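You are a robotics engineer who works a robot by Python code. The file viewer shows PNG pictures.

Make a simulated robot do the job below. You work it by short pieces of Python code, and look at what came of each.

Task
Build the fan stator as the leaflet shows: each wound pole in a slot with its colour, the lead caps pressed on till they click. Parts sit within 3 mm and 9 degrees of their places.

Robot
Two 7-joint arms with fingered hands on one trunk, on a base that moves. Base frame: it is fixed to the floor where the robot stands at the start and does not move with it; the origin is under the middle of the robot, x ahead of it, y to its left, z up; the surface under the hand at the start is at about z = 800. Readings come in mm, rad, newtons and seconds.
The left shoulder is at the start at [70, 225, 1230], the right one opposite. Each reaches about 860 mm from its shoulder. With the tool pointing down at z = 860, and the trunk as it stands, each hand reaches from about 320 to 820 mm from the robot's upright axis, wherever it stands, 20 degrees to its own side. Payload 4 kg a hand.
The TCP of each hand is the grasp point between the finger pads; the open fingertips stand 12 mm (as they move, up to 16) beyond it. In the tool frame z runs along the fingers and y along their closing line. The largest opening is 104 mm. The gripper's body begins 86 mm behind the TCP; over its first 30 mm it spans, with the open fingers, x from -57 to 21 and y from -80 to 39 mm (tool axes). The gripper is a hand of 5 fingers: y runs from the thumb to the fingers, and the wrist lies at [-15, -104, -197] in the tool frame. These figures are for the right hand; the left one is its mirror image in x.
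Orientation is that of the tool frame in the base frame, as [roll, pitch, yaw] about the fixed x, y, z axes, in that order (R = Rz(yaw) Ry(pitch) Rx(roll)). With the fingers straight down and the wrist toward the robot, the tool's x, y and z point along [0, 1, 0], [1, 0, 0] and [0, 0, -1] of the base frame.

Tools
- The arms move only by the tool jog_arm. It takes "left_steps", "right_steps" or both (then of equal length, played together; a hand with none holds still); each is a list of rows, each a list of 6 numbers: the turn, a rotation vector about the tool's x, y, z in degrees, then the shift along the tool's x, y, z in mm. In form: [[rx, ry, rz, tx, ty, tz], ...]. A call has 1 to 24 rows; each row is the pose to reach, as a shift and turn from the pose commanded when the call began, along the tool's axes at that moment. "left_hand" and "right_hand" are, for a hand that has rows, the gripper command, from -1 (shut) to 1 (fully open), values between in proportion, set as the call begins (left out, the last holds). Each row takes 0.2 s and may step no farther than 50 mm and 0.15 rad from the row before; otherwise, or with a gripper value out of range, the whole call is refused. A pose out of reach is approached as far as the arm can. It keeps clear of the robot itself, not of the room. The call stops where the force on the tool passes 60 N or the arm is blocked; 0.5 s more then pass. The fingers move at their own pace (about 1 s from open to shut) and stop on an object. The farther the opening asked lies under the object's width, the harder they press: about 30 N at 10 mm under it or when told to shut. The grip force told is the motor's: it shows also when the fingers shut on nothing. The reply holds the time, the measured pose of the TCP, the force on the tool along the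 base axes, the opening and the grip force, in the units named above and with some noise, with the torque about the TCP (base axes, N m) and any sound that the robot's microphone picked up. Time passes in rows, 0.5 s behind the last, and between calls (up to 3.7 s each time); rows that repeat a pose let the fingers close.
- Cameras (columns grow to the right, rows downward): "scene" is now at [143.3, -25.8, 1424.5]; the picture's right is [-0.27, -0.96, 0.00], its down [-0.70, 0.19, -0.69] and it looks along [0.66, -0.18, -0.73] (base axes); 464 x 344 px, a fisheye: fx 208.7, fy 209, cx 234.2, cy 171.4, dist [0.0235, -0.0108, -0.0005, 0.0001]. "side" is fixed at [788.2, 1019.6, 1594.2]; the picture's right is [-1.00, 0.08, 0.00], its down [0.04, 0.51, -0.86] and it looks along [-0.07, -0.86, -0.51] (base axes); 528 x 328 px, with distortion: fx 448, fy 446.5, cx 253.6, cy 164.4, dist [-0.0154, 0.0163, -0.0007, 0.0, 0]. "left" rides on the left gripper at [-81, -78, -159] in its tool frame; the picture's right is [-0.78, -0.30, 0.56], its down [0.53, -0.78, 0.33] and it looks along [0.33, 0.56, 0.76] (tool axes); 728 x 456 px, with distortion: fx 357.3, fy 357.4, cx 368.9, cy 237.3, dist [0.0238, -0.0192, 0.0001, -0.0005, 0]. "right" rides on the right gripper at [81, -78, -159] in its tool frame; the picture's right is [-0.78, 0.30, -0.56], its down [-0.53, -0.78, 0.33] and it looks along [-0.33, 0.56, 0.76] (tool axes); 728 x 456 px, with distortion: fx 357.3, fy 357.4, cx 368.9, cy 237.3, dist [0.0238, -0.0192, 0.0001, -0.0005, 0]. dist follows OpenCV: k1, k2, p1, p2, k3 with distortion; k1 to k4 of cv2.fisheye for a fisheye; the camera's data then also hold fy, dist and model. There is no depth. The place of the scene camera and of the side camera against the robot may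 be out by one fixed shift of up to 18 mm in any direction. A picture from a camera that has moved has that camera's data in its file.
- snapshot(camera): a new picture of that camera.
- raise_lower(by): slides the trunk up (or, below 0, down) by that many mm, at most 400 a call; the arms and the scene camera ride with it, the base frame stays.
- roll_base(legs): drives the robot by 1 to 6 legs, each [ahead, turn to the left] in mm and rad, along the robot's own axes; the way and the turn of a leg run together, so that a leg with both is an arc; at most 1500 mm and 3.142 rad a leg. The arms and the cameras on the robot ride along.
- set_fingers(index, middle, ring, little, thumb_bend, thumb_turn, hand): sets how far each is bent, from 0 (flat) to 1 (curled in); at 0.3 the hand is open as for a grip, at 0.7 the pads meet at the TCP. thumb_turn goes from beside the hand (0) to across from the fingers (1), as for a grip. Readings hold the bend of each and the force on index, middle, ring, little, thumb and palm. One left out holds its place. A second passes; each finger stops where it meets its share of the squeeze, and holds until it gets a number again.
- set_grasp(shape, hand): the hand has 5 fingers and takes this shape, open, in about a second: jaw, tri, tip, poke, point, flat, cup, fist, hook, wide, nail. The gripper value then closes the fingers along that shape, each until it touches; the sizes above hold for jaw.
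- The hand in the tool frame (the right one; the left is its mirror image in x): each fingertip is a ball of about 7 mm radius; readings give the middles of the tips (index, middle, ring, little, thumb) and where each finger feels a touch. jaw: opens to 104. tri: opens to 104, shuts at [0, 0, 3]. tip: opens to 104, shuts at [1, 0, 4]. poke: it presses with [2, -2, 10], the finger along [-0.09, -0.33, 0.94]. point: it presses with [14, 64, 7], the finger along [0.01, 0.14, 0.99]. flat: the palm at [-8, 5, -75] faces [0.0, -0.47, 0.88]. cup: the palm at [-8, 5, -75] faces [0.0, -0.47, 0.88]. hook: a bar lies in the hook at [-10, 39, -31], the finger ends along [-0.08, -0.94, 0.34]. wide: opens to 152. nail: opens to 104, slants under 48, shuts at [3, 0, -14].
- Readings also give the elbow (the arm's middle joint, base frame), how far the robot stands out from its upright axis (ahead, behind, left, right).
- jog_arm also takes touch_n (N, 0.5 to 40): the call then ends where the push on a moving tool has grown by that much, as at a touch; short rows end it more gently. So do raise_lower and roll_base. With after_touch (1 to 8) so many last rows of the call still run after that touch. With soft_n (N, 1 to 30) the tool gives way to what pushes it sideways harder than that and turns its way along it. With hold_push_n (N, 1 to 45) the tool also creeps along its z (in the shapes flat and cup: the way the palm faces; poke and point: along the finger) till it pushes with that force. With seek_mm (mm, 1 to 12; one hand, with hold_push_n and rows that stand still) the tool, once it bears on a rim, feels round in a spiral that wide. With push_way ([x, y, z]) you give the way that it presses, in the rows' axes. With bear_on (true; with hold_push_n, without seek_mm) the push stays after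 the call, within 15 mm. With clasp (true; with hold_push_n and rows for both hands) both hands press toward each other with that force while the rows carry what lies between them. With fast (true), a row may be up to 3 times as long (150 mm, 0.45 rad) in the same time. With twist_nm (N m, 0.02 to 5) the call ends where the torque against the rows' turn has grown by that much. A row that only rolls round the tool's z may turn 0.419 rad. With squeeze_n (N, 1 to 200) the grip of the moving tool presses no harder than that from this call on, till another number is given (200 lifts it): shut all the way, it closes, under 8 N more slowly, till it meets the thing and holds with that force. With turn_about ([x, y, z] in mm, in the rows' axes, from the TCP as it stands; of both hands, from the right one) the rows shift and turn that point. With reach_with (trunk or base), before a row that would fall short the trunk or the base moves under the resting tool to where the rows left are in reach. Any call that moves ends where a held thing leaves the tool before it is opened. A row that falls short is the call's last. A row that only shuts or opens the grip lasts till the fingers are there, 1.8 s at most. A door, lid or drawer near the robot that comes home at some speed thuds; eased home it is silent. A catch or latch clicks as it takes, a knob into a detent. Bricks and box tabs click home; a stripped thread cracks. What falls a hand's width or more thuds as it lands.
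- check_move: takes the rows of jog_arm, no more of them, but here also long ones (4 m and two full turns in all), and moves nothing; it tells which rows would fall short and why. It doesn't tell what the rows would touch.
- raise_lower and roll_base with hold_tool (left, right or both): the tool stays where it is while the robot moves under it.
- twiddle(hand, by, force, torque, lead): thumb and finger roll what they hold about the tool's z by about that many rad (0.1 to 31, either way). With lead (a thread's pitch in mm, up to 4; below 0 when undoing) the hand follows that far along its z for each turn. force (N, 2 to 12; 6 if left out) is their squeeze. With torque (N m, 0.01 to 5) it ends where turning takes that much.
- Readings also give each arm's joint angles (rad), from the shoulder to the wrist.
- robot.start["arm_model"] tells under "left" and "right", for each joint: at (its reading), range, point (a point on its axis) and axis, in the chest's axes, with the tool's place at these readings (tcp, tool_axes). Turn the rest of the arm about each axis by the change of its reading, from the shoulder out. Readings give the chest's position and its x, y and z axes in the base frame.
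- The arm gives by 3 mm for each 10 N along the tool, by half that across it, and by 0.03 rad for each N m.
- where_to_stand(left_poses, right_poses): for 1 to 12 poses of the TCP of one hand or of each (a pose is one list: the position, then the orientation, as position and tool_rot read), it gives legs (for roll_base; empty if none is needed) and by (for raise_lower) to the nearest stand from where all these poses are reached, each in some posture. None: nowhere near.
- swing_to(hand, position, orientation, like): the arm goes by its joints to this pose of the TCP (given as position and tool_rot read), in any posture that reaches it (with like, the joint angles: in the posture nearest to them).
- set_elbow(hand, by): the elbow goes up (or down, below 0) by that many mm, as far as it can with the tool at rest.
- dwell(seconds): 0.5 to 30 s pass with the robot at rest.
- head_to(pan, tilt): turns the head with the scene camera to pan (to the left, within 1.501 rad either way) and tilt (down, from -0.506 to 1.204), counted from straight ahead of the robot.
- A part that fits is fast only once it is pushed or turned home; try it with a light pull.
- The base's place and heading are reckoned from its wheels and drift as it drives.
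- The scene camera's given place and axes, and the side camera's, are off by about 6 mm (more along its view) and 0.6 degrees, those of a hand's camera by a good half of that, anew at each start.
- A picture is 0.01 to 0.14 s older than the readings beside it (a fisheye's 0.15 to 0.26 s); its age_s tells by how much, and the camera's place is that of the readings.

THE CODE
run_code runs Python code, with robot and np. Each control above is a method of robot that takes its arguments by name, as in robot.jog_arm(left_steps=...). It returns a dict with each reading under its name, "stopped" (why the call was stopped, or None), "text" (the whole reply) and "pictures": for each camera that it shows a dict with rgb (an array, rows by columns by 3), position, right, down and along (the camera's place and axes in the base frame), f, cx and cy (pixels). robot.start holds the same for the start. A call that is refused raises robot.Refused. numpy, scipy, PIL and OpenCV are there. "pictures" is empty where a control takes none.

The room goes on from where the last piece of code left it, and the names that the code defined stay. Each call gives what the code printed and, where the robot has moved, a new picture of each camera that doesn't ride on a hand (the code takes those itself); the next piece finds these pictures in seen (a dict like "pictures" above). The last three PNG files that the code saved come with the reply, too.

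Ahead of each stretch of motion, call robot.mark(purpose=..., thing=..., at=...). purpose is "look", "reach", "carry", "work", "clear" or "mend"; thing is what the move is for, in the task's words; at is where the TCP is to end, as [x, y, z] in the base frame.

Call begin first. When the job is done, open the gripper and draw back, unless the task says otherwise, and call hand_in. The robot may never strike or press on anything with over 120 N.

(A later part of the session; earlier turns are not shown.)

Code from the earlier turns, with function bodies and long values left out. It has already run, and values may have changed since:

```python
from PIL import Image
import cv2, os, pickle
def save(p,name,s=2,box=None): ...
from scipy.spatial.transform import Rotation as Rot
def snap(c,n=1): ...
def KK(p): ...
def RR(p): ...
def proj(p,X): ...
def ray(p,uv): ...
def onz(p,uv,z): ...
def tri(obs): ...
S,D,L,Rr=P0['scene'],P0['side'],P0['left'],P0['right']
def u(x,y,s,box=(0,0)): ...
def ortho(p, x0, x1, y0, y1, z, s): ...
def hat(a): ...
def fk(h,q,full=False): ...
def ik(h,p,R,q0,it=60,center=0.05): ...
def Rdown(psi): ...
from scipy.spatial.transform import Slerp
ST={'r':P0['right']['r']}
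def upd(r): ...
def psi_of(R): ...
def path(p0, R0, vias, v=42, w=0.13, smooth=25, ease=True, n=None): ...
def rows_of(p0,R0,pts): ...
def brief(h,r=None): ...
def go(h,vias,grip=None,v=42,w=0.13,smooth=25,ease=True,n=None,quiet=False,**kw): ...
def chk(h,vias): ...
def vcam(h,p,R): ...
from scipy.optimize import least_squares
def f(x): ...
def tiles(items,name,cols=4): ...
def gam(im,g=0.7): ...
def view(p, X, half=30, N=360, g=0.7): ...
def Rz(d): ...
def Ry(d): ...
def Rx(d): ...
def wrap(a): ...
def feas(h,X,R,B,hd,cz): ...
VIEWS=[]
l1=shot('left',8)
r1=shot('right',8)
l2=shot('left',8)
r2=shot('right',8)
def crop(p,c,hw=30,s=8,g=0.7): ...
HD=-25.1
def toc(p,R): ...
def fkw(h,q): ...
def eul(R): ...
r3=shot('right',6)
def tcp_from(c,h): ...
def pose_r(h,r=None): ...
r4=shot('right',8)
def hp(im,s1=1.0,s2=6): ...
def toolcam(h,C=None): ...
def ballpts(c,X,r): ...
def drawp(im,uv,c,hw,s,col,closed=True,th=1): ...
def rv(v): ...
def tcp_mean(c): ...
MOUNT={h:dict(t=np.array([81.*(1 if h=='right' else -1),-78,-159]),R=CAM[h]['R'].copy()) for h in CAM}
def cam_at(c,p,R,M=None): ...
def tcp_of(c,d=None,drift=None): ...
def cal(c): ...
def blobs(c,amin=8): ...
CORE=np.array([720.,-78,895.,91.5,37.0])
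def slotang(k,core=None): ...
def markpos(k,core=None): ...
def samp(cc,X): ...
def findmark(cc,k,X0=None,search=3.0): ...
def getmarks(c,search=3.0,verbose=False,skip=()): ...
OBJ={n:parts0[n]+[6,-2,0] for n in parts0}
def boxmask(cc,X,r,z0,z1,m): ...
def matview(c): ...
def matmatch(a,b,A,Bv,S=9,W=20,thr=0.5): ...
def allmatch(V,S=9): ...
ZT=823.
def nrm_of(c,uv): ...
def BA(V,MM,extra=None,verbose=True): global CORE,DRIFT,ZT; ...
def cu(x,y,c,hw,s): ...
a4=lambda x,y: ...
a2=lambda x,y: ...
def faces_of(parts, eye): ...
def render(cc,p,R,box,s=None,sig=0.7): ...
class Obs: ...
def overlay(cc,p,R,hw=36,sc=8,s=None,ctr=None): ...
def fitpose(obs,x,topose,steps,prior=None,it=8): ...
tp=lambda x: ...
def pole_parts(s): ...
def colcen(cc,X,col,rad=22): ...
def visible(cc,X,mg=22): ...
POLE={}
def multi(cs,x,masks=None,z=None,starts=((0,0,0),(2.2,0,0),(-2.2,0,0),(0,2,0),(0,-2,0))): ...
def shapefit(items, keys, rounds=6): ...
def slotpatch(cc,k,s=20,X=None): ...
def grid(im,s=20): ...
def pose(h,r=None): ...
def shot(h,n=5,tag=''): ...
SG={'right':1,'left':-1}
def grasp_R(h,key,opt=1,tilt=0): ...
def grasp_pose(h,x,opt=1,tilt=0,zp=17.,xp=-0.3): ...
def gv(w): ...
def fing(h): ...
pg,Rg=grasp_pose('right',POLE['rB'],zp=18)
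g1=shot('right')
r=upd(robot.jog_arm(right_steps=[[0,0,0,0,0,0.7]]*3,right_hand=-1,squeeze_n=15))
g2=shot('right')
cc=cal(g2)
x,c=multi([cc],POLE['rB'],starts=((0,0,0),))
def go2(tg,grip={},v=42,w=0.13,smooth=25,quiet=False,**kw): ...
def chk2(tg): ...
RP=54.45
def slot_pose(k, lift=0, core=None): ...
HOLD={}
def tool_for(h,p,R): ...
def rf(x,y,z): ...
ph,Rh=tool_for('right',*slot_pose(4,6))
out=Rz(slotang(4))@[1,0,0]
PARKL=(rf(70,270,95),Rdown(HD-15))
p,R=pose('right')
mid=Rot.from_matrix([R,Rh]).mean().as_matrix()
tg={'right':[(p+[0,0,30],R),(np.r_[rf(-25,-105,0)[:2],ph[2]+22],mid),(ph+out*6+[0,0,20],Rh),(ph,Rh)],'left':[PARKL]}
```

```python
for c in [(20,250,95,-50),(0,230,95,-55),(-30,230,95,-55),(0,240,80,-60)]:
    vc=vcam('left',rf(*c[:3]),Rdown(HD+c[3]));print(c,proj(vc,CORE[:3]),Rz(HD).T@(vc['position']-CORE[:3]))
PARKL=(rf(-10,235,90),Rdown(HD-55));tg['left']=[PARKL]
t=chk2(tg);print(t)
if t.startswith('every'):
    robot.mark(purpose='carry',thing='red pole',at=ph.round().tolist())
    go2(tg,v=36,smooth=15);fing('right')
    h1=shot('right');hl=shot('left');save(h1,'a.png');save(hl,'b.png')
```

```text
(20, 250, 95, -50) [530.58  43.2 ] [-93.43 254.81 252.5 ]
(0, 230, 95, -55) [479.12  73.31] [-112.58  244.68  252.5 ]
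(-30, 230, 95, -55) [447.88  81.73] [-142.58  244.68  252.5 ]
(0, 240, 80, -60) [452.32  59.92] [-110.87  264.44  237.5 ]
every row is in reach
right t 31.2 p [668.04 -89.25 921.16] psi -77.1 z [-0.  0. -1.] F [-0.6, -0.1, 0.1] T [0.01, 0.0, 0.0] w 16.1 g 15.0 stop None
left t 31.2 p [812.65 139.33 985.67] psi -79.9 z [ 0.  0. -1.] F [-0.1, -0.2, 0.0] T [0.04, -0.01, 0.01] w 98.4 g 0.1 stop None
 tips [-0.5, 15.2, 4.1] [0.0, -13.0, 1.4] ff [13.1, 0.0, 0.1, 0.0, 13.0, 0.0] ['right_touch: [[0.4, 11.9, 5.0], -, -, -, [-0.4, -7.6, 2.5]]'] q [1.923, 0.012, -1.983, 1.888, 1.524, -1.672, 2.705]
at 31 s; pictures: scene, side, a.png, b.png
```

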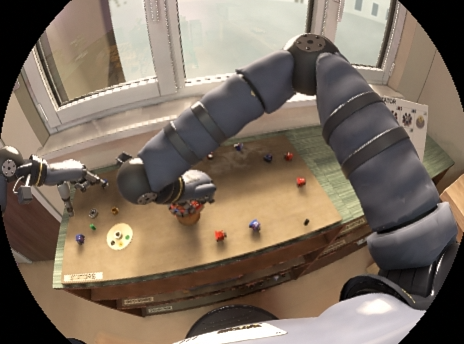

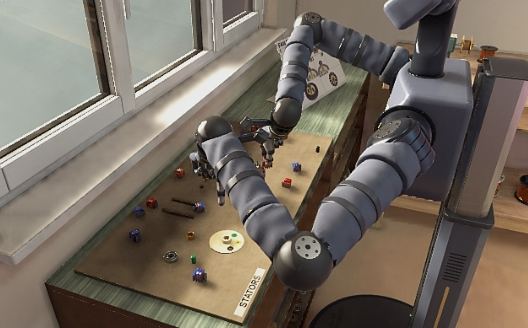

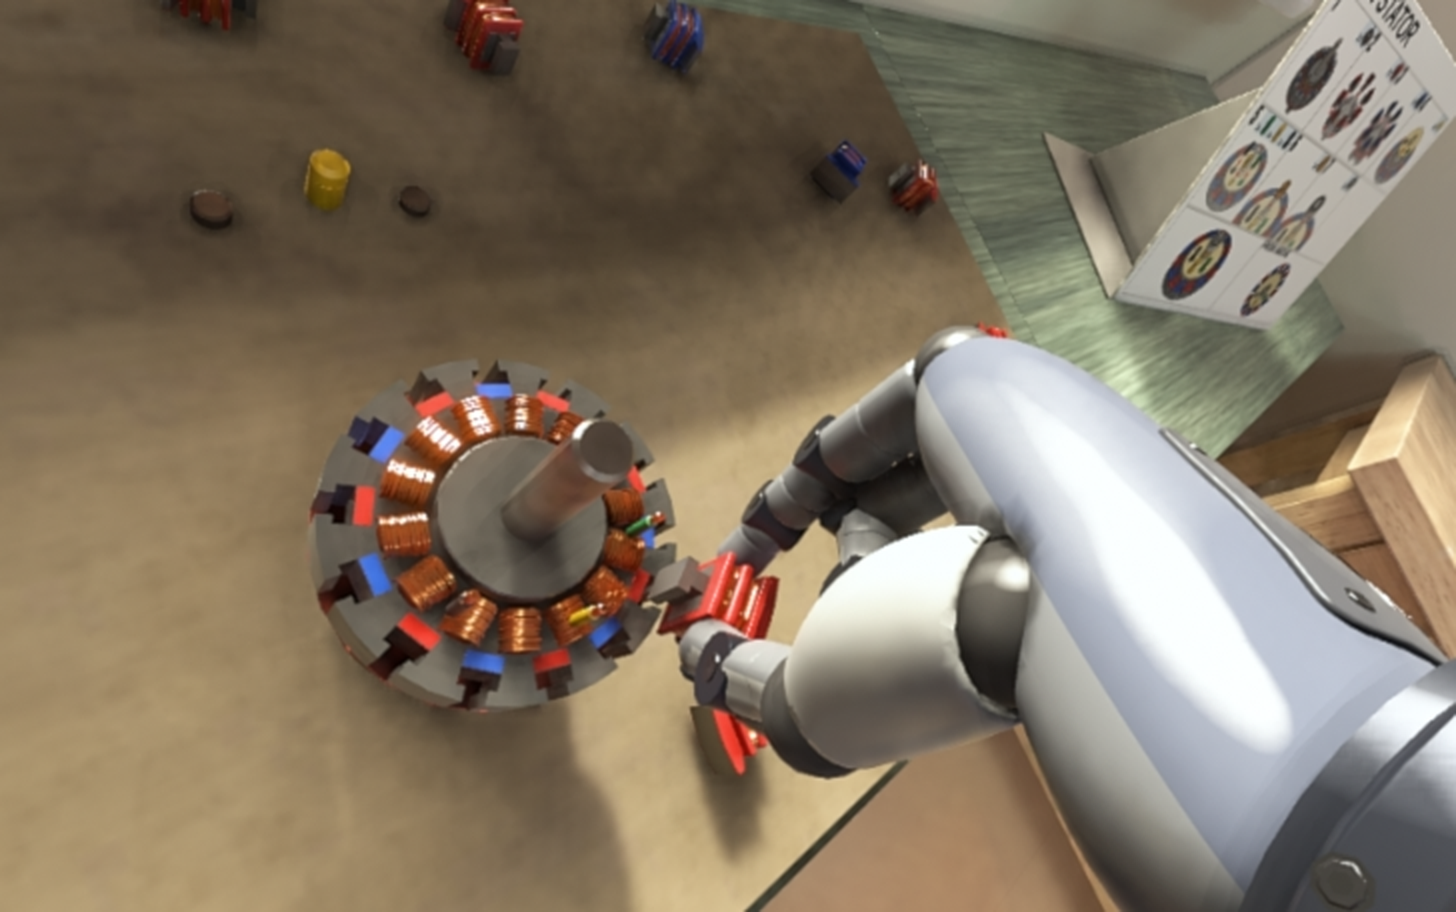

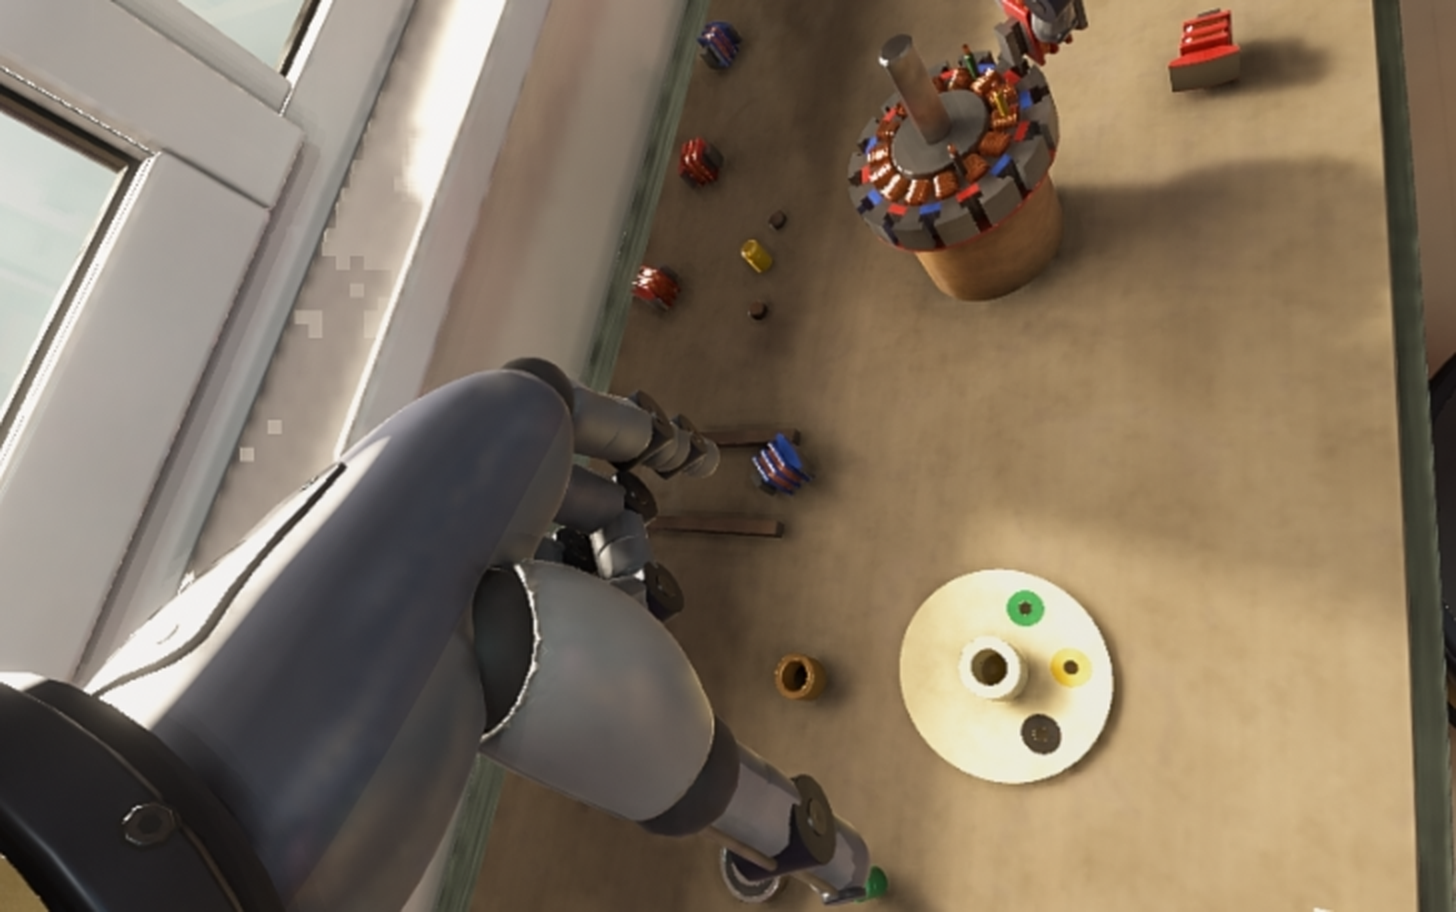

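```python
OBJ.pop('rB');h1['obj'].pop('rB');hl['obj'].pop('rB');h1['tag']='h1';hl['tag']='hl';g1['tag']='g1'
print(list(getmarks(h1,3)),list(getmarks(hl,3)))
V=[L,Rr,l1,l2,r1,r2,r3,r4,g1,h1,hl];MM=allmatch(V,5);BA(V,MM)
def thumbmask(c):
    h=c['h'];tc=toolcam(h,MOUNT[h]);t=proj(tc,np.array(c['st'][h+'_fingertips'][4])+0.)
    pl=np.array([(-19,3),(-16,-9),(-8,-16),(3,-17),(13,-12),(20,-7),(42,-4),(50,-30),(80,-30),(80,60),(-19,40)],float)
    if h=='left':pl[:,0]*=-1
    m=np.zeros((456,728),np.uint8);cv2.fillPoly(m,[np.round(pl+t).astype(np.int32)],1);return m>0
def fit_held(c,others=(),init=None,starts=((0,0,0),),it=8,sp=(3,.8,.6),sr=(2.5,4,3)):
    h=c['h'];p,R=tcp_of(c);t0,Q0=init or HOLD[h]
    piv=np.array([0,0,18.])
    def tq(x):
        Q=Q0@rv(x[3:]);t=t0+Q0@(x[:3]+piv)-Q@piv;return p+R@t,R@Q
    ob=[Obs(cal(c),*tq(np.zeros(6)),mask=thumbmask(c))]+[Obs(cal(o),*tq(np.zeros(6)),mask=o.get('mask')) for o in others];best=None
    for s in starts:
        x=fitpose(ob,np.r_[s,0,0,0],tq,[.2,.2,.2,1,1,1],prior=lambda x:x/np.r_[sp,sr]*3,it=it);cs=np.mean([o.cost for o in ob])
        if best is None or cs<best[0]:best=(cs,x)
    return tq(best[1]),best[1],best[0]
def ray_show(cc,k,im,c,hw,s,col=(255,255,0)):
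    a=slotang(k);o=np.array([(9.3,-9),(9.3,-2.9),(6,-2.9),(6,-4.9),(2.1,-4.9),(2.1,4.9),(6,4.9),(6,2.9),(9.3,2.9),(9.3,9)])
    drawp(im,proj(cc,markpos(k)+np.c_[o,np.zeros(len(o))]@Rz(a).T),c,hw,s,col,False)
def keyerr(k,pp,Rp):
    ps,Rs=slot_pose(k,0);kb=np.array([12.2,0,4.]);e=Rs.T@(pp+Rp@kb-ps-Rs@kb);return e,np.degrees(Rot.from_matrix(Rs.T@Rp).as_rotvec())
it=[]
for oth in [(),(hl,)]:
    (pp,Rp),x,cs=fit_held(h1,oth);print(x,cs,keyerr(4,pp,Rp))
    for c in (h1,hl):
        cc=cal(c);im=overlay(cc,pp,Rp,45,8);ctr=proj(cc,pp+Rp@[0,0,13]).round()
        for k in (3,4,5):ray_show(cc,k,im,ctr,45,8)
        it.append(im)
tiles(it,'a.png',2)
```

```text
[0, 1, 2, 4, 8, 9, 10, 11, 12, 13] [0, 1, 2, 3, 4, 6, 10, 11, 12, 13]
L0 [-0.26  0.21 -0.01 -0.06  0.1   0.01]
R0 [ 0.27 -0.2   0.08 -0.04  0.05 -0.08]
l1 [ 0.74 -0.16  0.27  0.01 -0.06  0.06]
l2 [ 0.07 -0.02  0.08  0.05  0.02 -0.04]
r1 [-0.2   0.14  0.63  0.03  0.06 -0.04]
r2 [-0.1   0.5  -0.24  0.01 -0.03  0.02]
r3 [ 0.35  0.15 -0.12  0.02 -0.    0.03]
r4 [ 0.2   0.47 -0.09 -0.04 -0.01  0.01]
g1 [-0.55 -0.4  -0.26 -0.01 -0.04  0.12]
h1 [ 0.2   0.1  -0.39 -0.02 -0.   -0.04]
hl [-0.72 -0.78  0.05 -0.06 -0.03 -0.06]
mounts [-2.49  2.45 -1.62 -0.08 -0.18 -0.14 -1.23  1.6   4.1  -0.21  0.19 -0.25] 
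 sd [0.41 0.36 0.5  0.06 0.06 0.08 0.33 0.29 0.47 0.05 0.05 0.08] 
drift [1.87 0.88 0.08] ZT 812.8166576950861 0.6368286018137448 core [721.14 -79.03 895.2   90.98  37.3 ] [0.33 0.28 0.58 0.08 0.06] med [np.float64(0.28), np.float64(0.43), np.float64(0.53)]
[-0.34 -0.07 -0.56  1.34 -1.28 -1.25] 0.7190160480800424 (array([1.31, 1.1 , 7.78]), array([ 1.65, -1.07, -1.42]))
[-0.15  0.02 -0.19  1.47 -1.26 -1.01] 0.8211081606716869 (array([1.5 , 1.27, 8.15]), array([ 1.77, -1.06, -1.19]))
at 31 s; pictures: a.png
```

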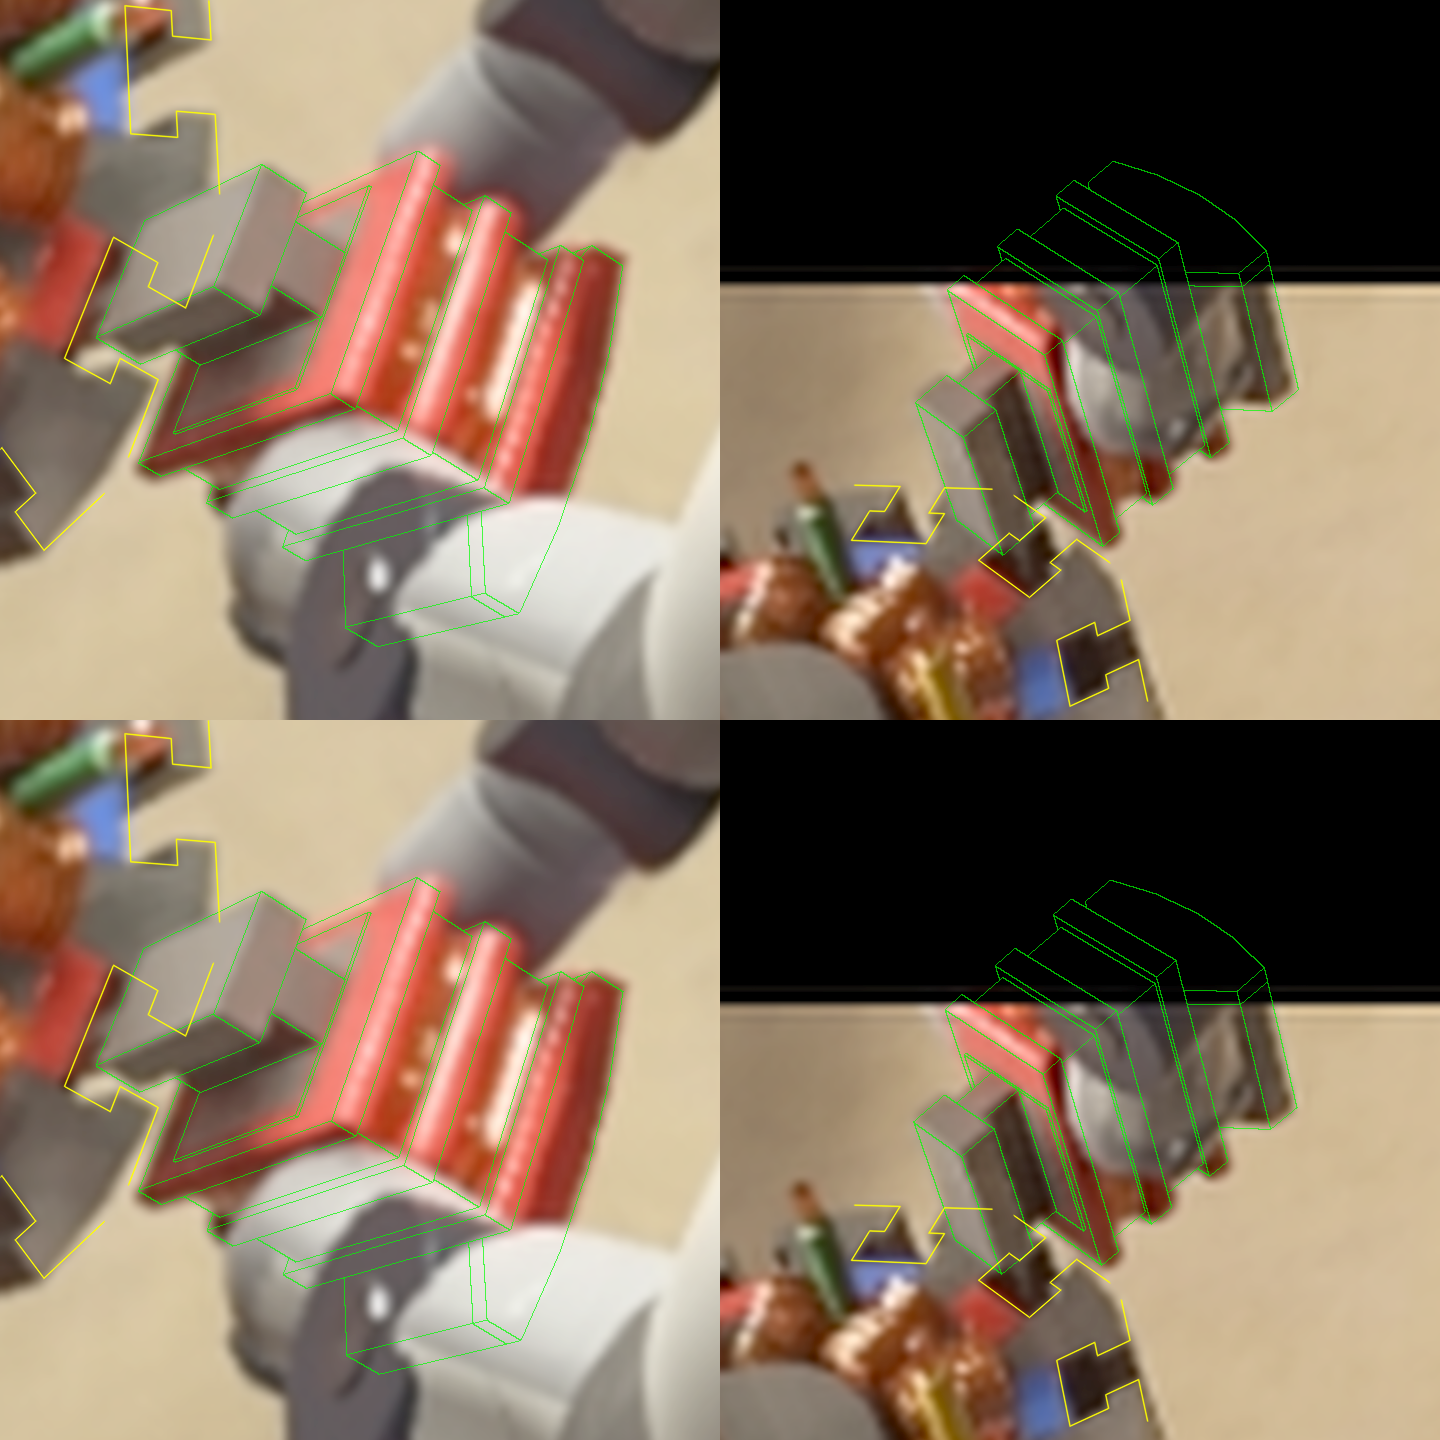

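```python
RP=CORE[4]+4.05+13.2
def locate(c,skip=(),search=2.5):
    c['d']=np.zeros(6)
    for s in (search,1.0):
        mk=getmarks(c,s,skip=skip)
        if len(mk)<3: print('few marks',list(mk));return
        MP=np.array([markpos(k) for k in mk]);uv=np.array(list(mk.values()))
        def f(d):
            e=((proj(cam_at(c,*tcp_of(c,d)),MP)-uv)/0.2).ravel();return np.r_[np.sign(e)*np.sqrt(4*np.log1p(e*e/4)),d/[.55,.55,.5,.08,.08,.1]]
        o=least_squares(f,c['d'],x_scale=[1,1,1,.2,.2,.2]);c['d']=o.x
    c['fit']=(len(mk),float(np.round(np.abs(o.fun[:-6]).mean()*.2,2)))
    if c['st']['time']==ST['r']['time']: ST['r']['pose_'+c['h']]=tcp_of(c)
OTH={'left':'right','right':'left'}
def measure(h,k,other=True,name='a.png',hw=40,sc=7):
    c=shot(h);locate(c);oth=[]
    if other:
        o=shot(OTH[h]);locate(o)
        if 'fit' in o: oth=[o]
    (pp,Rp),x,cs=fit_held(c);e,er=keyerr(k,pp,Rp);print('one view: key err',e,'rot',er,'moved in hand',x,'cost %.2f'%cs,c.get('fit'),c['d'][:3])
    p,R=tcp_of(c);HOLD[h]=(R.T@(pp-p),R.T@Rp)
    if oth and other==2:
        (pp,Rp),x,cs=fit_held(c,oth);e,er=keyerr(k,pp,Rp);print('two views: key err',e,'rot',er,oth[0]['fit']);HOLD[h]=(R.T@(pp-p),R.T@Rp)
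    it=[]
    for v in [c]+oth:
        cc=cal(v);ctr=pp+Rp@[6,0,10];im=overlay(cc,pp,Rp,hw,sc,ctr=ctr);ct=proj(cc,ctr).round()
        for kk in (k-1,k,k+1):ray_show(cc,kk,im,ct,hw,sc)
        it.append(im)
    tiles(it,name,2);return e,er
p,R=tcp_of(h1);ST['r']['pose_right']=(p,R);HOLD['right']=(R.T@(pp-p),R.T@Rp)
go('right',[tool_for('right',*slot_pose(4,4.6)),tool_for('right',*slot_pose(4,1.5))],v=3,ease=False,smooth=0)
measure('right',4,2)
```

```text
right t 32.0 p [667.61 -91.87 913.26] psi -76.0 z [-0.01 -0.03 -1.  ] F [0.6, 0.0, 0.0] T [0.0, 0.0, 0.01] w 16.1 g 15.0 stop None
one view: key err [ 0.16 -1.78 -0.4 ] rot [-0.28 -0.05 -0.52] moved in hand [-0.39 -0.28 -0.74 -0.1   0.16 -0.39] cost 0.75 (10, 0.12) [ 0.41  0.29 -0.14]
two views: key err [ 0.44 -1.47  0.13] rot [ 0.1  -0.07 -0.42] (10, 0.14)
at 32 s; pictures: scene, side, a.png
```

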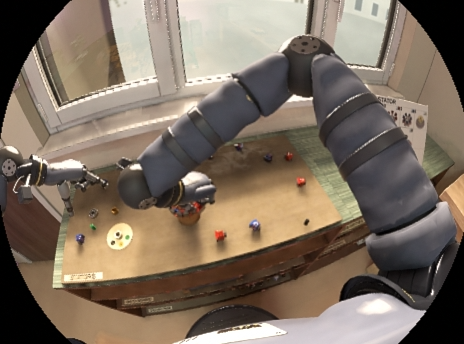

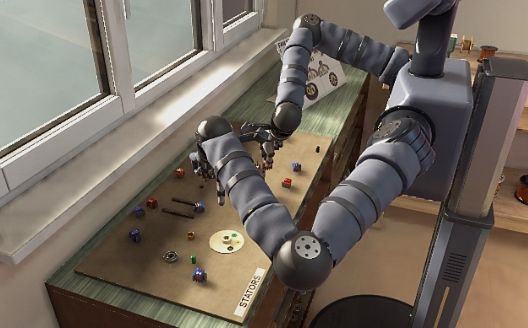

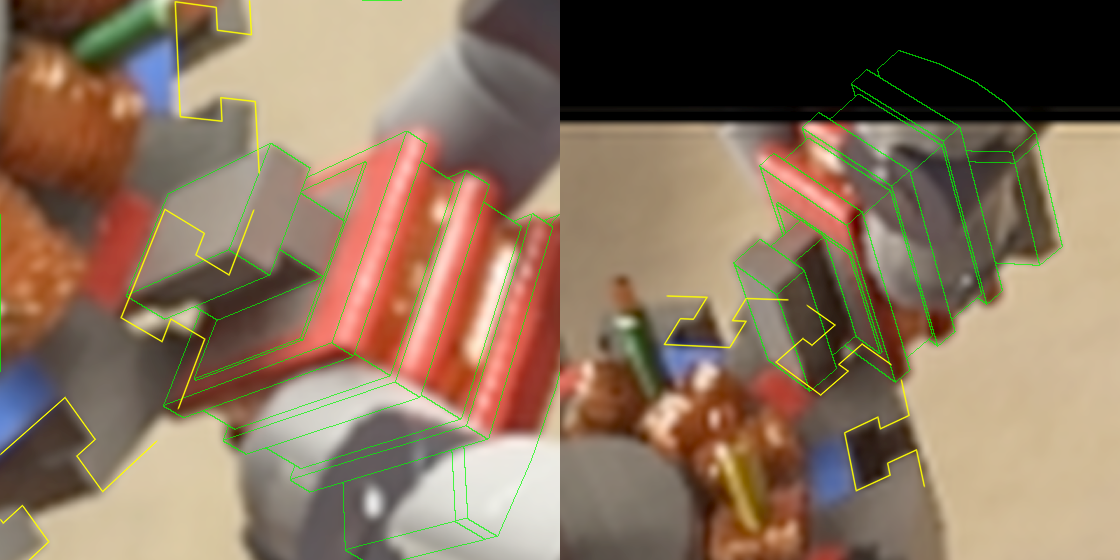

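```python
for i in range(2):
    c=robot.snapshot(camera='right')['pictures']['right'];print(tcp_from(c,'right')[0],VIEWS[-2]['position'],c['position'],c['age_s'])
measure('right',4,2);print(ST['r']['text'])
```

```text
[668.03 -92.23 912.91] [ 729.5    8.3 1067.3] [ 729.5    8.3 1067.3] 0.044
[668.03 -92.23 912.91] [ 729.5    8.3 1067.3] [ 729.5    8.3 1067.3] 0.044
one view: key err [ 0.1  -1.83 -0.53] rot [-0.34 -0.05 -0.53] moved in hand [-0.33 -0.25 -0.61 -0.41  0.02 -0.09] cost 0.75 (10, 0.12) [-0.    0.01 -0.04]
two views: key err [ 0.4  -1.52  0.02] rot [ 0.08 -0.08 -0.43] (10, 0.13)
time: 32.0
left_position: [810.6, 138.9, 985.3]
left_tool_rot: [-3.139, -0.003, 0.179]
left_contact_force: [-1.0, 0.1, -0.4]
left_ft_torque: [-0.04, 0.0, -0.02]
left_width: 98.4
left_grip_force: 0.1
left_shape: tip
left_bend: [0.31, 0.93, 0.95, 0.96, 0.3, 0.97]
left_finger forces: [0.0, 0.0, 0.1, 0.0, 0.1, 0.0]
left_fingertips: [[-0.5, 57.8, 2.6], [9.2, -2.9, -47.1], [25.2, -7.3, -55.3], [37.4, -8.6, -61.5], [-0.5, -60.3, 2.2]]
left_joint angles: [0.913, 1.216, -0.681, 2.039, 1.641, -1.272, -0.241]
left_elbow: [671.7, 502.6, 1085.4]
right_position: [667.2, -91.5, 913.6]
right_tool_rot: [3.112, 0.017, 0.244]
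right_contact_force: [0.6, 0.0, 0.0]
right_ft_torque: [0.0, 0.0, 0.01]
right_width: 16.1
right_grip_force: 15.0
right_shape: tip
right_bend: [0.63, 1.0, 1.0, 1.0, 0.65, 1.0]
right_finger forces: [13.0, 0.0, 0.0, 0.1, 13.0, 0.1]
right_fingertips: [[-0.5, 15.2, 4.1], [-8.6, -2.1, -59.0], [-25.5, -3.9, -66.4], [-36.5, -5.0, -70.1], [0.0, -13.0, 1.4]]
right_touch: [[-0.2, 10.8, 3.4], -, -, -, [-0.3, -8.1, 2.6]]
right_joint angles: [1.915, -0.01, -2.004, 1.881, 1.506, -1.681, 2.7]
right_elbow: [542.7, -245.8, 1254.0]
right joints allow a turn about the tool's z of: [0.524, -2.094]
trunk travel left (down, up): [-646.0, 294.0]
robot x, y, heading: [278.8, 100.9, -0.438]
stands out: [528.0, 270.0, 607.0, 308.0]
chest position: [281.8, 98.3, 1149.3]
chest axes: [[0.9052, -0.425, -0.0003], [0.425, 0.9052, -0.0001], [0.0003, -0.0001, 1.0]]
head pan, tilt: [-0.269, 0.812]
at 32 s; pictures: a.png
```

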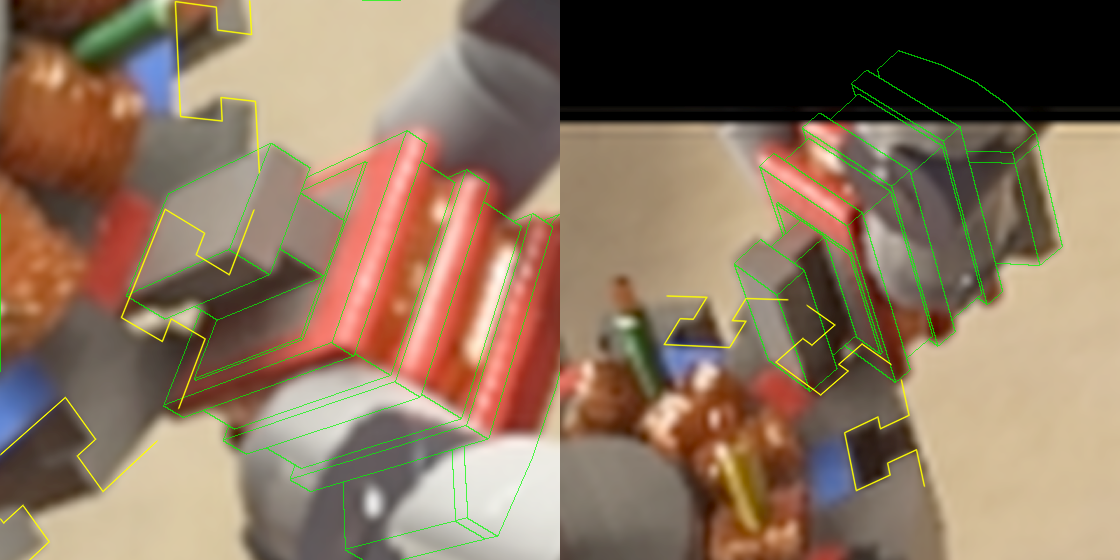

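```python
def cmd_est(h):
    # commanded pose from check_move's noise-free fingertips, dithered against rounding
    import re,ast
    p,R=pose(h);ft=np.array(ST['r'][h+'_fingertips']);o=[]
    for i in range(8):
        d=np.random.uniform(-2,2,3);t=robot.check_move(**{h+'_steps':[[0,0,0,*map(float,d)]]})['text'];a=np.array(ast.literal_eval(t[t.index('[['):t.index(']]')+2]))
        o.append((a-(ft+d)@R.T).mean(0))
    return np.mean(o,0)
print('cmd',cmd_est('right'),'meas',pose('right')[0])
def fine(h,vias,v=3,hold=1,**kw):
    p0,R0=pose(h);pts=path(p0,R0,vias,v,0.05,0,False);pts+=[pts[-1]]*hold
    a={h+'_steps':rows_of(p0,R0,pts)}
    if 'grip' in kw:a[h+'_hand']=kw.pop('grip')
    r=upd(robot.jog_arm(**a,**kw));brief(h);return r
tgt=tool_for('right',*slot_pose(4,1.2));print('aim',tgt[0])
fine('right',[tgt],hold=2);measure('right',4,2);print('cmd',cmd_est('right'),'meas',pose('right')[0])
```

```text
cmd [666.94 -92.5  912.82] meas [668.02 -91.56 913.08]
aim [667.3  -90.24 914.27]
right t 32.7 p [667.04 -90.41 914.69] psi -75.5 z [-0.01 -0.04 -1.  ] F [1.0, 0.2, -0.9] T [0.02, -0.01, 0.02] w 16.1 g 14.9 stop None
one view: key err [-0.58 -0.38  0.4 ] rot [-0.44  0.32 -0.05] moved in hand [-0.2  -0.08 -0.38 -0.24 -0.02 -0.17] cost 0.74 (10, 0.12) [ 0.02 -0.06 -0.78]
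two views: key err [-0.35 -0.13  0.82] rot [ 0.    0.33 -0.05] (10, 0.16)
cmd [666.17 -91.27 913.98] meas [667.06 -90.47 913.91]
at 33 s; pictures: scene, side, a.png
```

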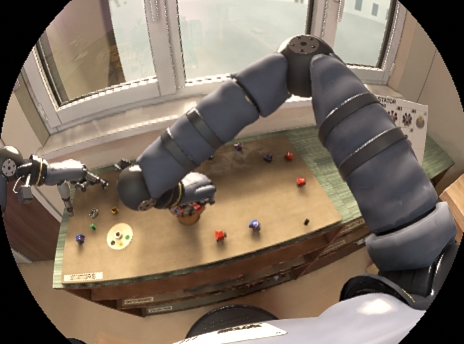

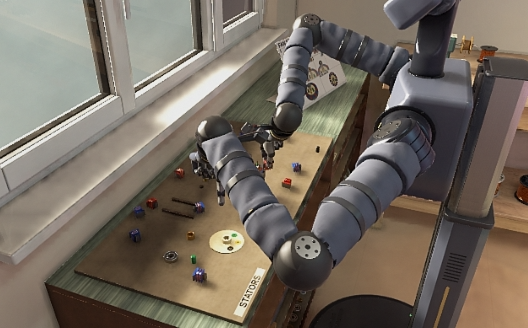

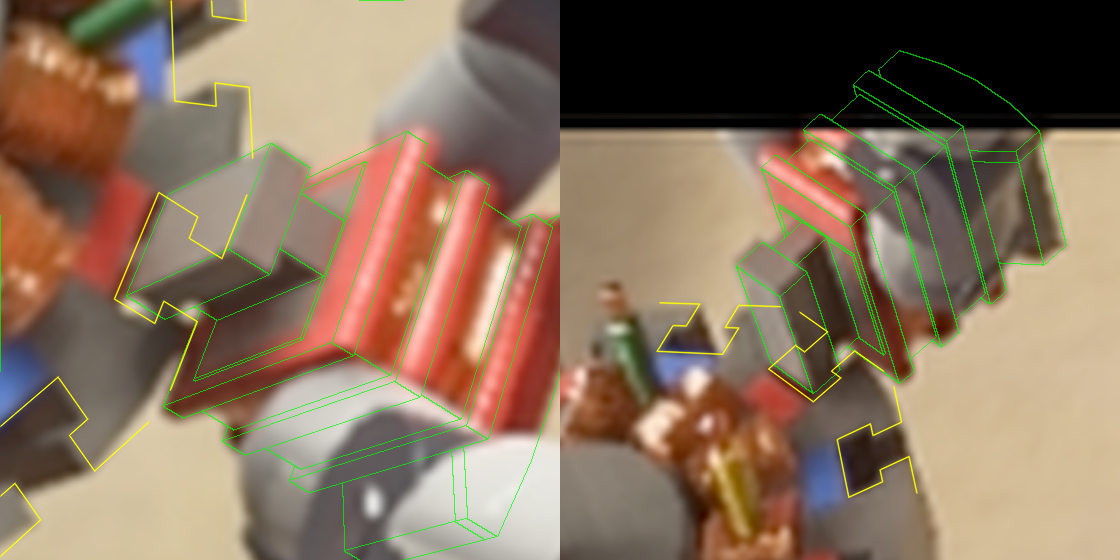

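```python
def push(h,pts,**kw):
    p0,R0=pose(h);a={h+'_steps':rows_of(p0,R0,pts)}
    if 'grip' in kw:a[h+'_hand']=kw.pop('grip')
    r=upd(robot.jog_arm(**a,**kw));brief(h);return r
def lift_of(h,k):
    p,R=pose(h);t,Q=HOLD[h];return keyerr(k,p+R@t,R@Q)[0]
r=push('right',[tool_for('right',*slot_pose(4,z)) for z in [0.9,0,-1,-2,-3.5,-5.5,-8,-11,-13.5,-15,-16,-16.5]],touch_n=3)
print(lift_of('right',4));fing('right');measure('right',4,2)
```

```text
right t 35.5 p [666.92 -90.38 896.26] psi -75.5 z [-0.01 -0.03 -1.  ] F [1.7, -0.4, -0.6] T [0.0, 0.01, -0.02] w 17.1 g 14.8 stop None
[ -0.35   0.11 -16.76]
 tips [0.2, 14.5, 3.5] [0.0, -13.0, 1.4] ff [14.3, 0.0, 0.0, 0.0, 13.1, 0.1] ['right_touch: [[0.3, 10.7, 2.8], -, -, -, [0.3, -8.0, 1.9]]'] q [1.883, -0.023, -2.028, 1.878, 1.475, -1.667, 2.714]
one view: key err [ -0.13  -0.77 -16.32] rot [ 0.04 -0.55 -0.74] moved in hand [-0.25 -0.35 -0.31 -0.26 -0.46 -0.66] cost 0.70 (10, 0.16) [ 0.42 -0.21  0.64]
two views: key err [ -0.08  -0.87 -16.27] rot [ 0.26 -0.62 -0.98] (9, 0.11)
at 36 s; pictures: scene, side, a.png
```

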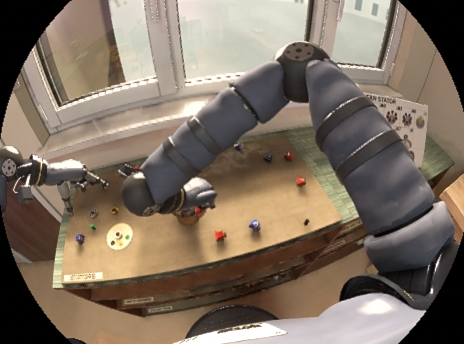

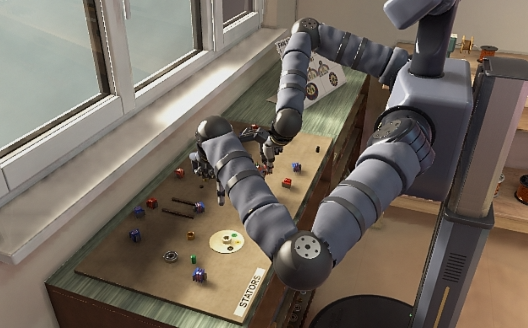

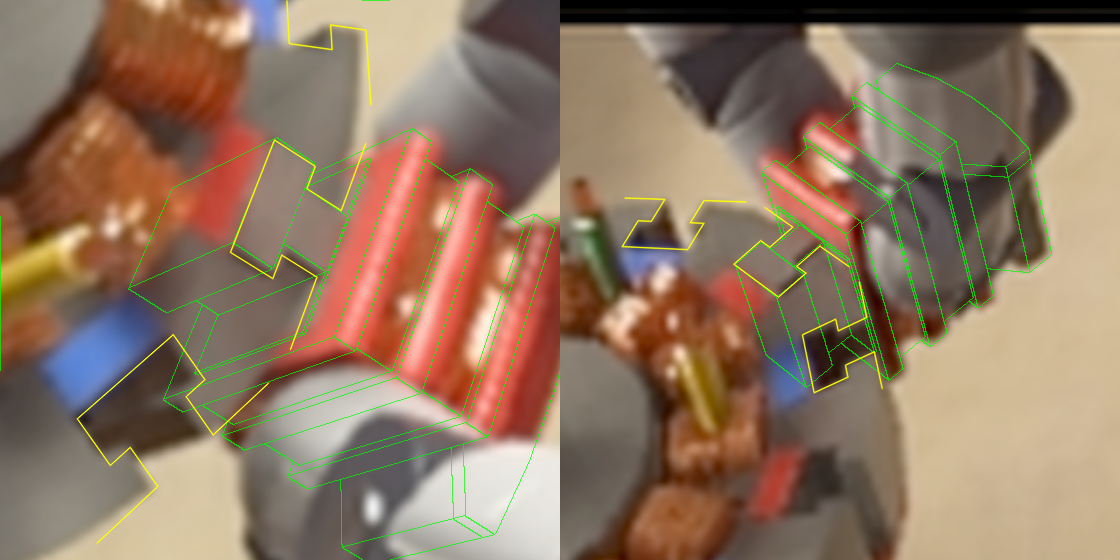

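```python
def go(h,vias,grip=None,v=42,w=0.13,smooth=25,hold=1,pre=0,quiet=False,**kw):
    p0,R0=pose(h);pts=[(p0,R0)]*pre+path(p0,R0,vias,v,w,smooth);pts+=[pts[-1]]*hold
    while pts:
        k=len(pts) if len(pts)<=24 else (len(pts)+1)//2 if len(pts)<=48 else 24
        a={h+'_steps':rows_of(p0,R0,pts[:k])}
        if grip is not None:a[h+'_hand']=grip
        r=upd(robot.jog_arm(**a,**kw)); p0,R0=pts[k-1]; pts=pts[k:]; grip=None
        if r['stopped']:break
    if not quiet: brief(h)
    return r
def path(p0,R0,vias,v=42,w=0.13,smooth=25,ease=True,n=None):
    # vias: (p,R) or (p,R,speed of the leg in mm a row); corners rounded, ends eased
    ps=[p0]+[np.array(a[0],float) for a in vias];Rs=[R0]+[a[1] for a in vias];vs=[a[2] if len(a)>2 else v for a in vias]
    d=[max(np.linalg.norm(ps[i+1]-ps[i])/vs[i],np.linalg.norm(Rot.from_matrix(Rs[i].T@Rs[i+1]).as_rotvec())/w,1e-3) for i in range(len(vias))]
    s=np.r_[0,np.cumsum(d)];T=s[-1]
    N=n or max(1,int(np.ceil(T+(1.5 if ease and T>1 else 0))))
    t=np.arange(1,N+1)/N
    if ease and N>2:
        a=min(1.5/N,0.5); f=np.where(t<a,t*t/(2*a),np.where(t>1-a,1-a-(1-t)**2/(2*a),t-a/2))/(1-a)
    else: f=t
    sl=Slerp(s,Rot.from_matrix(np.array(Rs)));ps=np.array(ps);out=[]
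    for x in np.clip(f*T,0,T):
        hw=min(smooth/v,x,T-x); xs=np.linspace(x-hw,x+hw,7)
        out.append((np.array([np.interp(xs,s,ps[:,k]).mean() for k in range(3)]),sl(np.clip(xs,0,T)).mean().as_matrix()))
    return out
def chk(h,vias): return chk2({h:vias})
def blend(R0,R1,f): return Slerp([0,1],Rot.from_matrix([R0,R1]))(f).as_matrix()
NAME={'r':'red pole','b':'blue pole'}
def release(h,w=34):
    p,R=pose(h);robot.mark(purpose='clear',thing='pole',at=(p+[0,0,30]).round().tolist())
    return go(h,[(p+[0,0,26],R,13)],grip=gv(w),pre=2,hold=0)
def look_pole(h,n,starts=((0,0,0),(1.5,0,0),(-1.5,0,0))):
    c=shot(h);cc=cal(c);x,cs=multi([cc],POLE[n],masks=[thumbmask(c)],z=ZT+.6,starts=starts);p,R=pose(h)
    print(n,'seen',x,'shift',x-POLE[n],'cost %.2f'%cs,'in tool',R.T@(x[:3]-p));POLE[n]=x
    Image.fromarray(overlay(cc,*tp(x),55,5)).save('a.png');return c
POLE['rD'][2]=ZT+.6
release('right');hl=shot('left');locate(hl)
pg,Rg=grasp_pose('right',POLE['rD'],zp=18);p,R=pose('right')
vias=[(p+Rz(slotang(4))@[25,0,18],R),(rf(-70,-120,40),blend(R,Rg,.3)),(pg+[0,0,55],Rg),(pg+[0,0,22],Rg,25),(pg,Rg,14)]
t=chk('right',vias);print(t)
if t.startswith('every'):
    robot.mark(purpose='reach',thing='red pole',at=pg.round().tolist());go('right',vias,grip=gv(40),smooth=18);look_pole('right','rD')
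    hl=shot('left');locate(hl);cc=cal(hl);Image.fromarray(overlay(cc,*slot_pose(4,-16),40,8)).save('b.png')
```

```text
right t 37.8 p [667.24 -90.86 922.21] psi -75.5 z [-0.01 -0.03 -1.  ] F [0.2, 0.1, -0.3] T [-0.02, -0.02, 0.02] w 37.2 g 0.1 stop None
every row is in reach
right t 41.3 p [ 678.73 -490.64  836.82] psi -61.8 z [ 0. -0. -1.] F [-0.4, -0.4, -0.5] T [-0.03, 0.02, -0.03] w 42.2 g 0.0 stop None
rD seen [ 679.27 -492.06  813.42   26.84] shift [-0.98 -2.47  0.   -1.34] cost 0.36 in tool [-0.21  1.42 23.41]
at 41 s; pictures: scene, side, a.png, b.png
```

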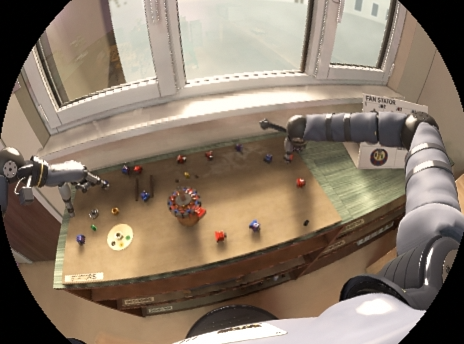

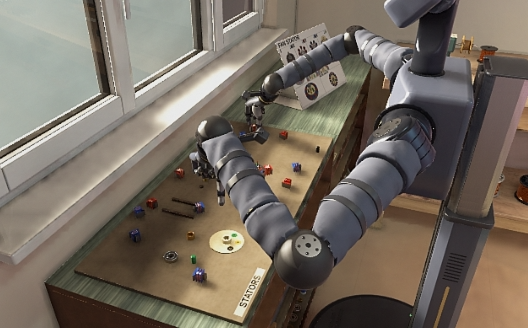

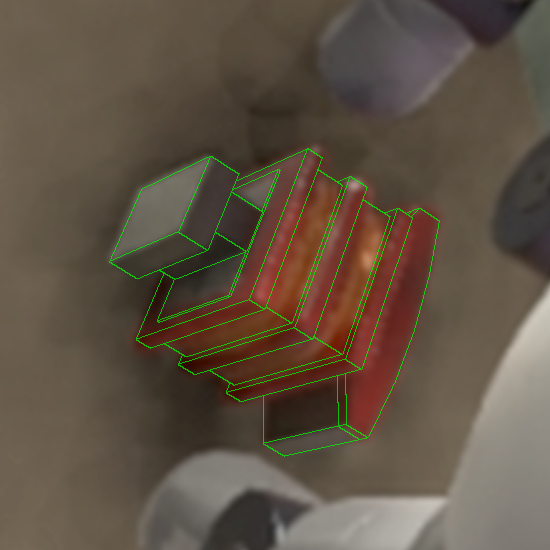

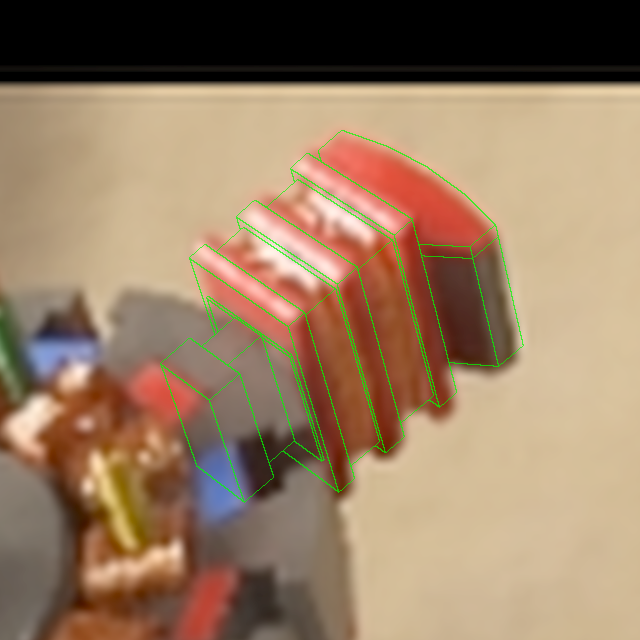

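```python
print(ST['r']['right_elbow'])
def close_on(h,n,opt=1,tilt=0,zp=18.,sq=15):
    pg,Rg=grasp_pose(h,POLE[n],opt,tilt,zp);pg=pg-Rg@[0,0.6,0]
    push(h,[(pg,Rg)]*4,grip=-1,squeeze_n=sq);fing(h)
    c=shot(h);cc=cal(c);x,cs=multi([cc],POLE[n],masks=[thumbmask(c)],z=ZT+.6,starts=((0,0,0),));p,R=pose(h)
    HOLD[h]=(R.T@(x[:3]-p),R.T@Rz(x[3]));print('held at',HOLD[h][0],'shift',x-POLE[n]);OBJ.pop(n,None)
    Image.fromarray(overlay(cc,*tp(x),50,5)).save('b.png')
    return 12<ST['r'][h+'_width']<21 and ST['r'][h+'_grip_force']>8
def carry(h,k,mids=(),lift=5.5,rise=32,col='r',doit=True):
    ph,Rh=tool_for(h,*slot_pose(k,lift));out=Rz(slotang(k))@[1,0,0];p,R=pose(h)
    vias=[(p+[0,0,rise],R,20)]+list(mids)+[(ph+out*14+[0,0,24],Rh),(ph+out*1+[0,0,8],Rh,14),(ph,Rh,7)]
    t=chk(h,vias)
    if not t.startswith('every') or not doit: print(t);return False
    robot.mark(purpose='carry',thing=NAME[col],at=ph.round().tolist());r=go(h,vias,smooth=15);return r['stopped'] is None
if close_on('right','rD'):
    p,R=pose('right')
    if carry('right',6,[(p+Rz(HD)@[-40,70,90],R)]): measure('right',6,2)
```

```text
[338.1, -451.7, 1167.2]
right t 42.5 p [ 679.22 -490.18  835.52] psi -63.2 z [-0.01  0.   -1.  ] F [0.6, -0.2, 1.0] T [0.0, -0.02, 0.01] w 18.3 g 0.0 stop None
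 tips [0.2, 13.6, 3.8] [-0.5, -19.1, 1.9] ff [0.7, 0.0, 0.1, 0.0, 0.4, 0.0] ['right_touch: [[-0.2, 8.5, 4.3], -, -, -, [0.0, -10.4, 3.2]]'] q [1.672, 0.897, -2.096, 1.6, 0.906, -1.08, 1.674]
held at [ 0.55 -0.57 22.1 ] shift [0.08 2.67 0.   0.36]
at 42 s; pictures: scene, side, b.png
```

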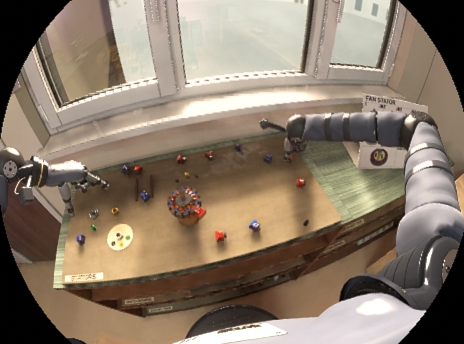

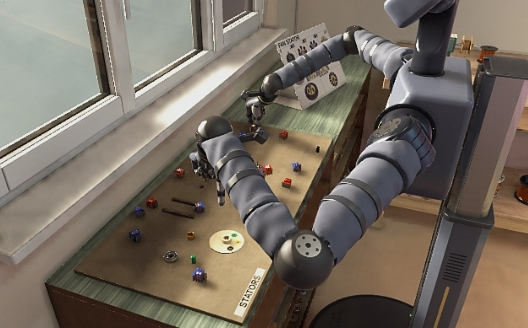

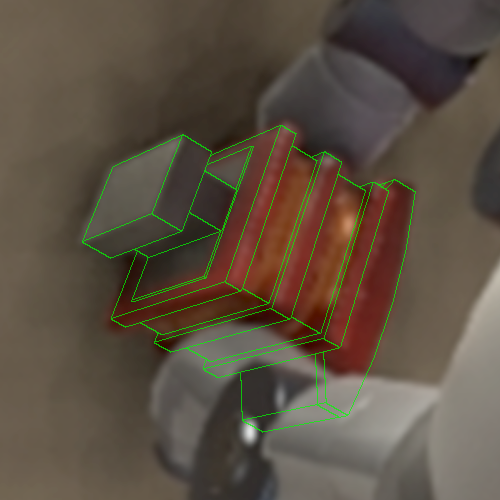

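```python
def held_fit(h,n):
    c=shot(h);cc=cal(c);x,cs=multi([cc],POLE[n],masks=[thumbmask(c)],z=ZT+.6,starts=((0,0,0),(0,2,0),(0,-2,0)));p,R=pose(h)
    HOLD[h]=(R.T@(x[:3]-p),R.T@Rz(x[3]));print('held at',HOLD[h][0],'shift',x-POLE[n]);OBJ.pop(n,None)
    Image.fromarray(overlay(cc,*tp(x),50,5)).save('b.png')
    return 12<ST['r'][h+'_width']<21 and ST['r'][h+'_grip_force']>8
upd(robot.jog_arm(right_steps=[[0]*6]*2,right_hand=-1,squeeze_n=15));brief('right');fing('right')
if held_fit('right','rD'):
    p,R=pose('right')
    if carry('right',6,[(p+Rz(HD)@[-40,70,90],R)]): measure('right',6,2)
```

```text
right t 43.4 p [ 678.85 -490.1   835.73] psi -63.2 z [-0.01  0.   -1.  ] F [0.0, 0.1, 0.0] T [-0.02, -0.02, -0.02] w 12.4 g 15.2 stop None
 tips [7.1, 11.0, 5.0] [-3.4, -15.8, 1.0] ff [13.0, 0.0, 0.1, 0.0, 13.2, 0.0] ['right_touch: [[5.7, 7.0, 4.0], -, -, -, [-0.3, -10.5, 2.9]]'] q [1.674, 0.897, -2.096, 1.6, 0.904, -1.082, 1.674]
held at [-1.01 -2.93 22.33] shift [-2.74  4.15  0.   -4.18]
right t 45.6 p [ 680.37 -315.12  929.66] psi -48.2 z [ 0. -0. -1.] F [-0.2, -0.4, -0.6] T [0.05, -0.01, 0.03] w 0.0 g 0.5 stop stopped in row 9 (right hand): the held thing left the tool; the commanded pose is now the measured one heard: thud
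at 46 s; pictures: scene, side, b.png
```

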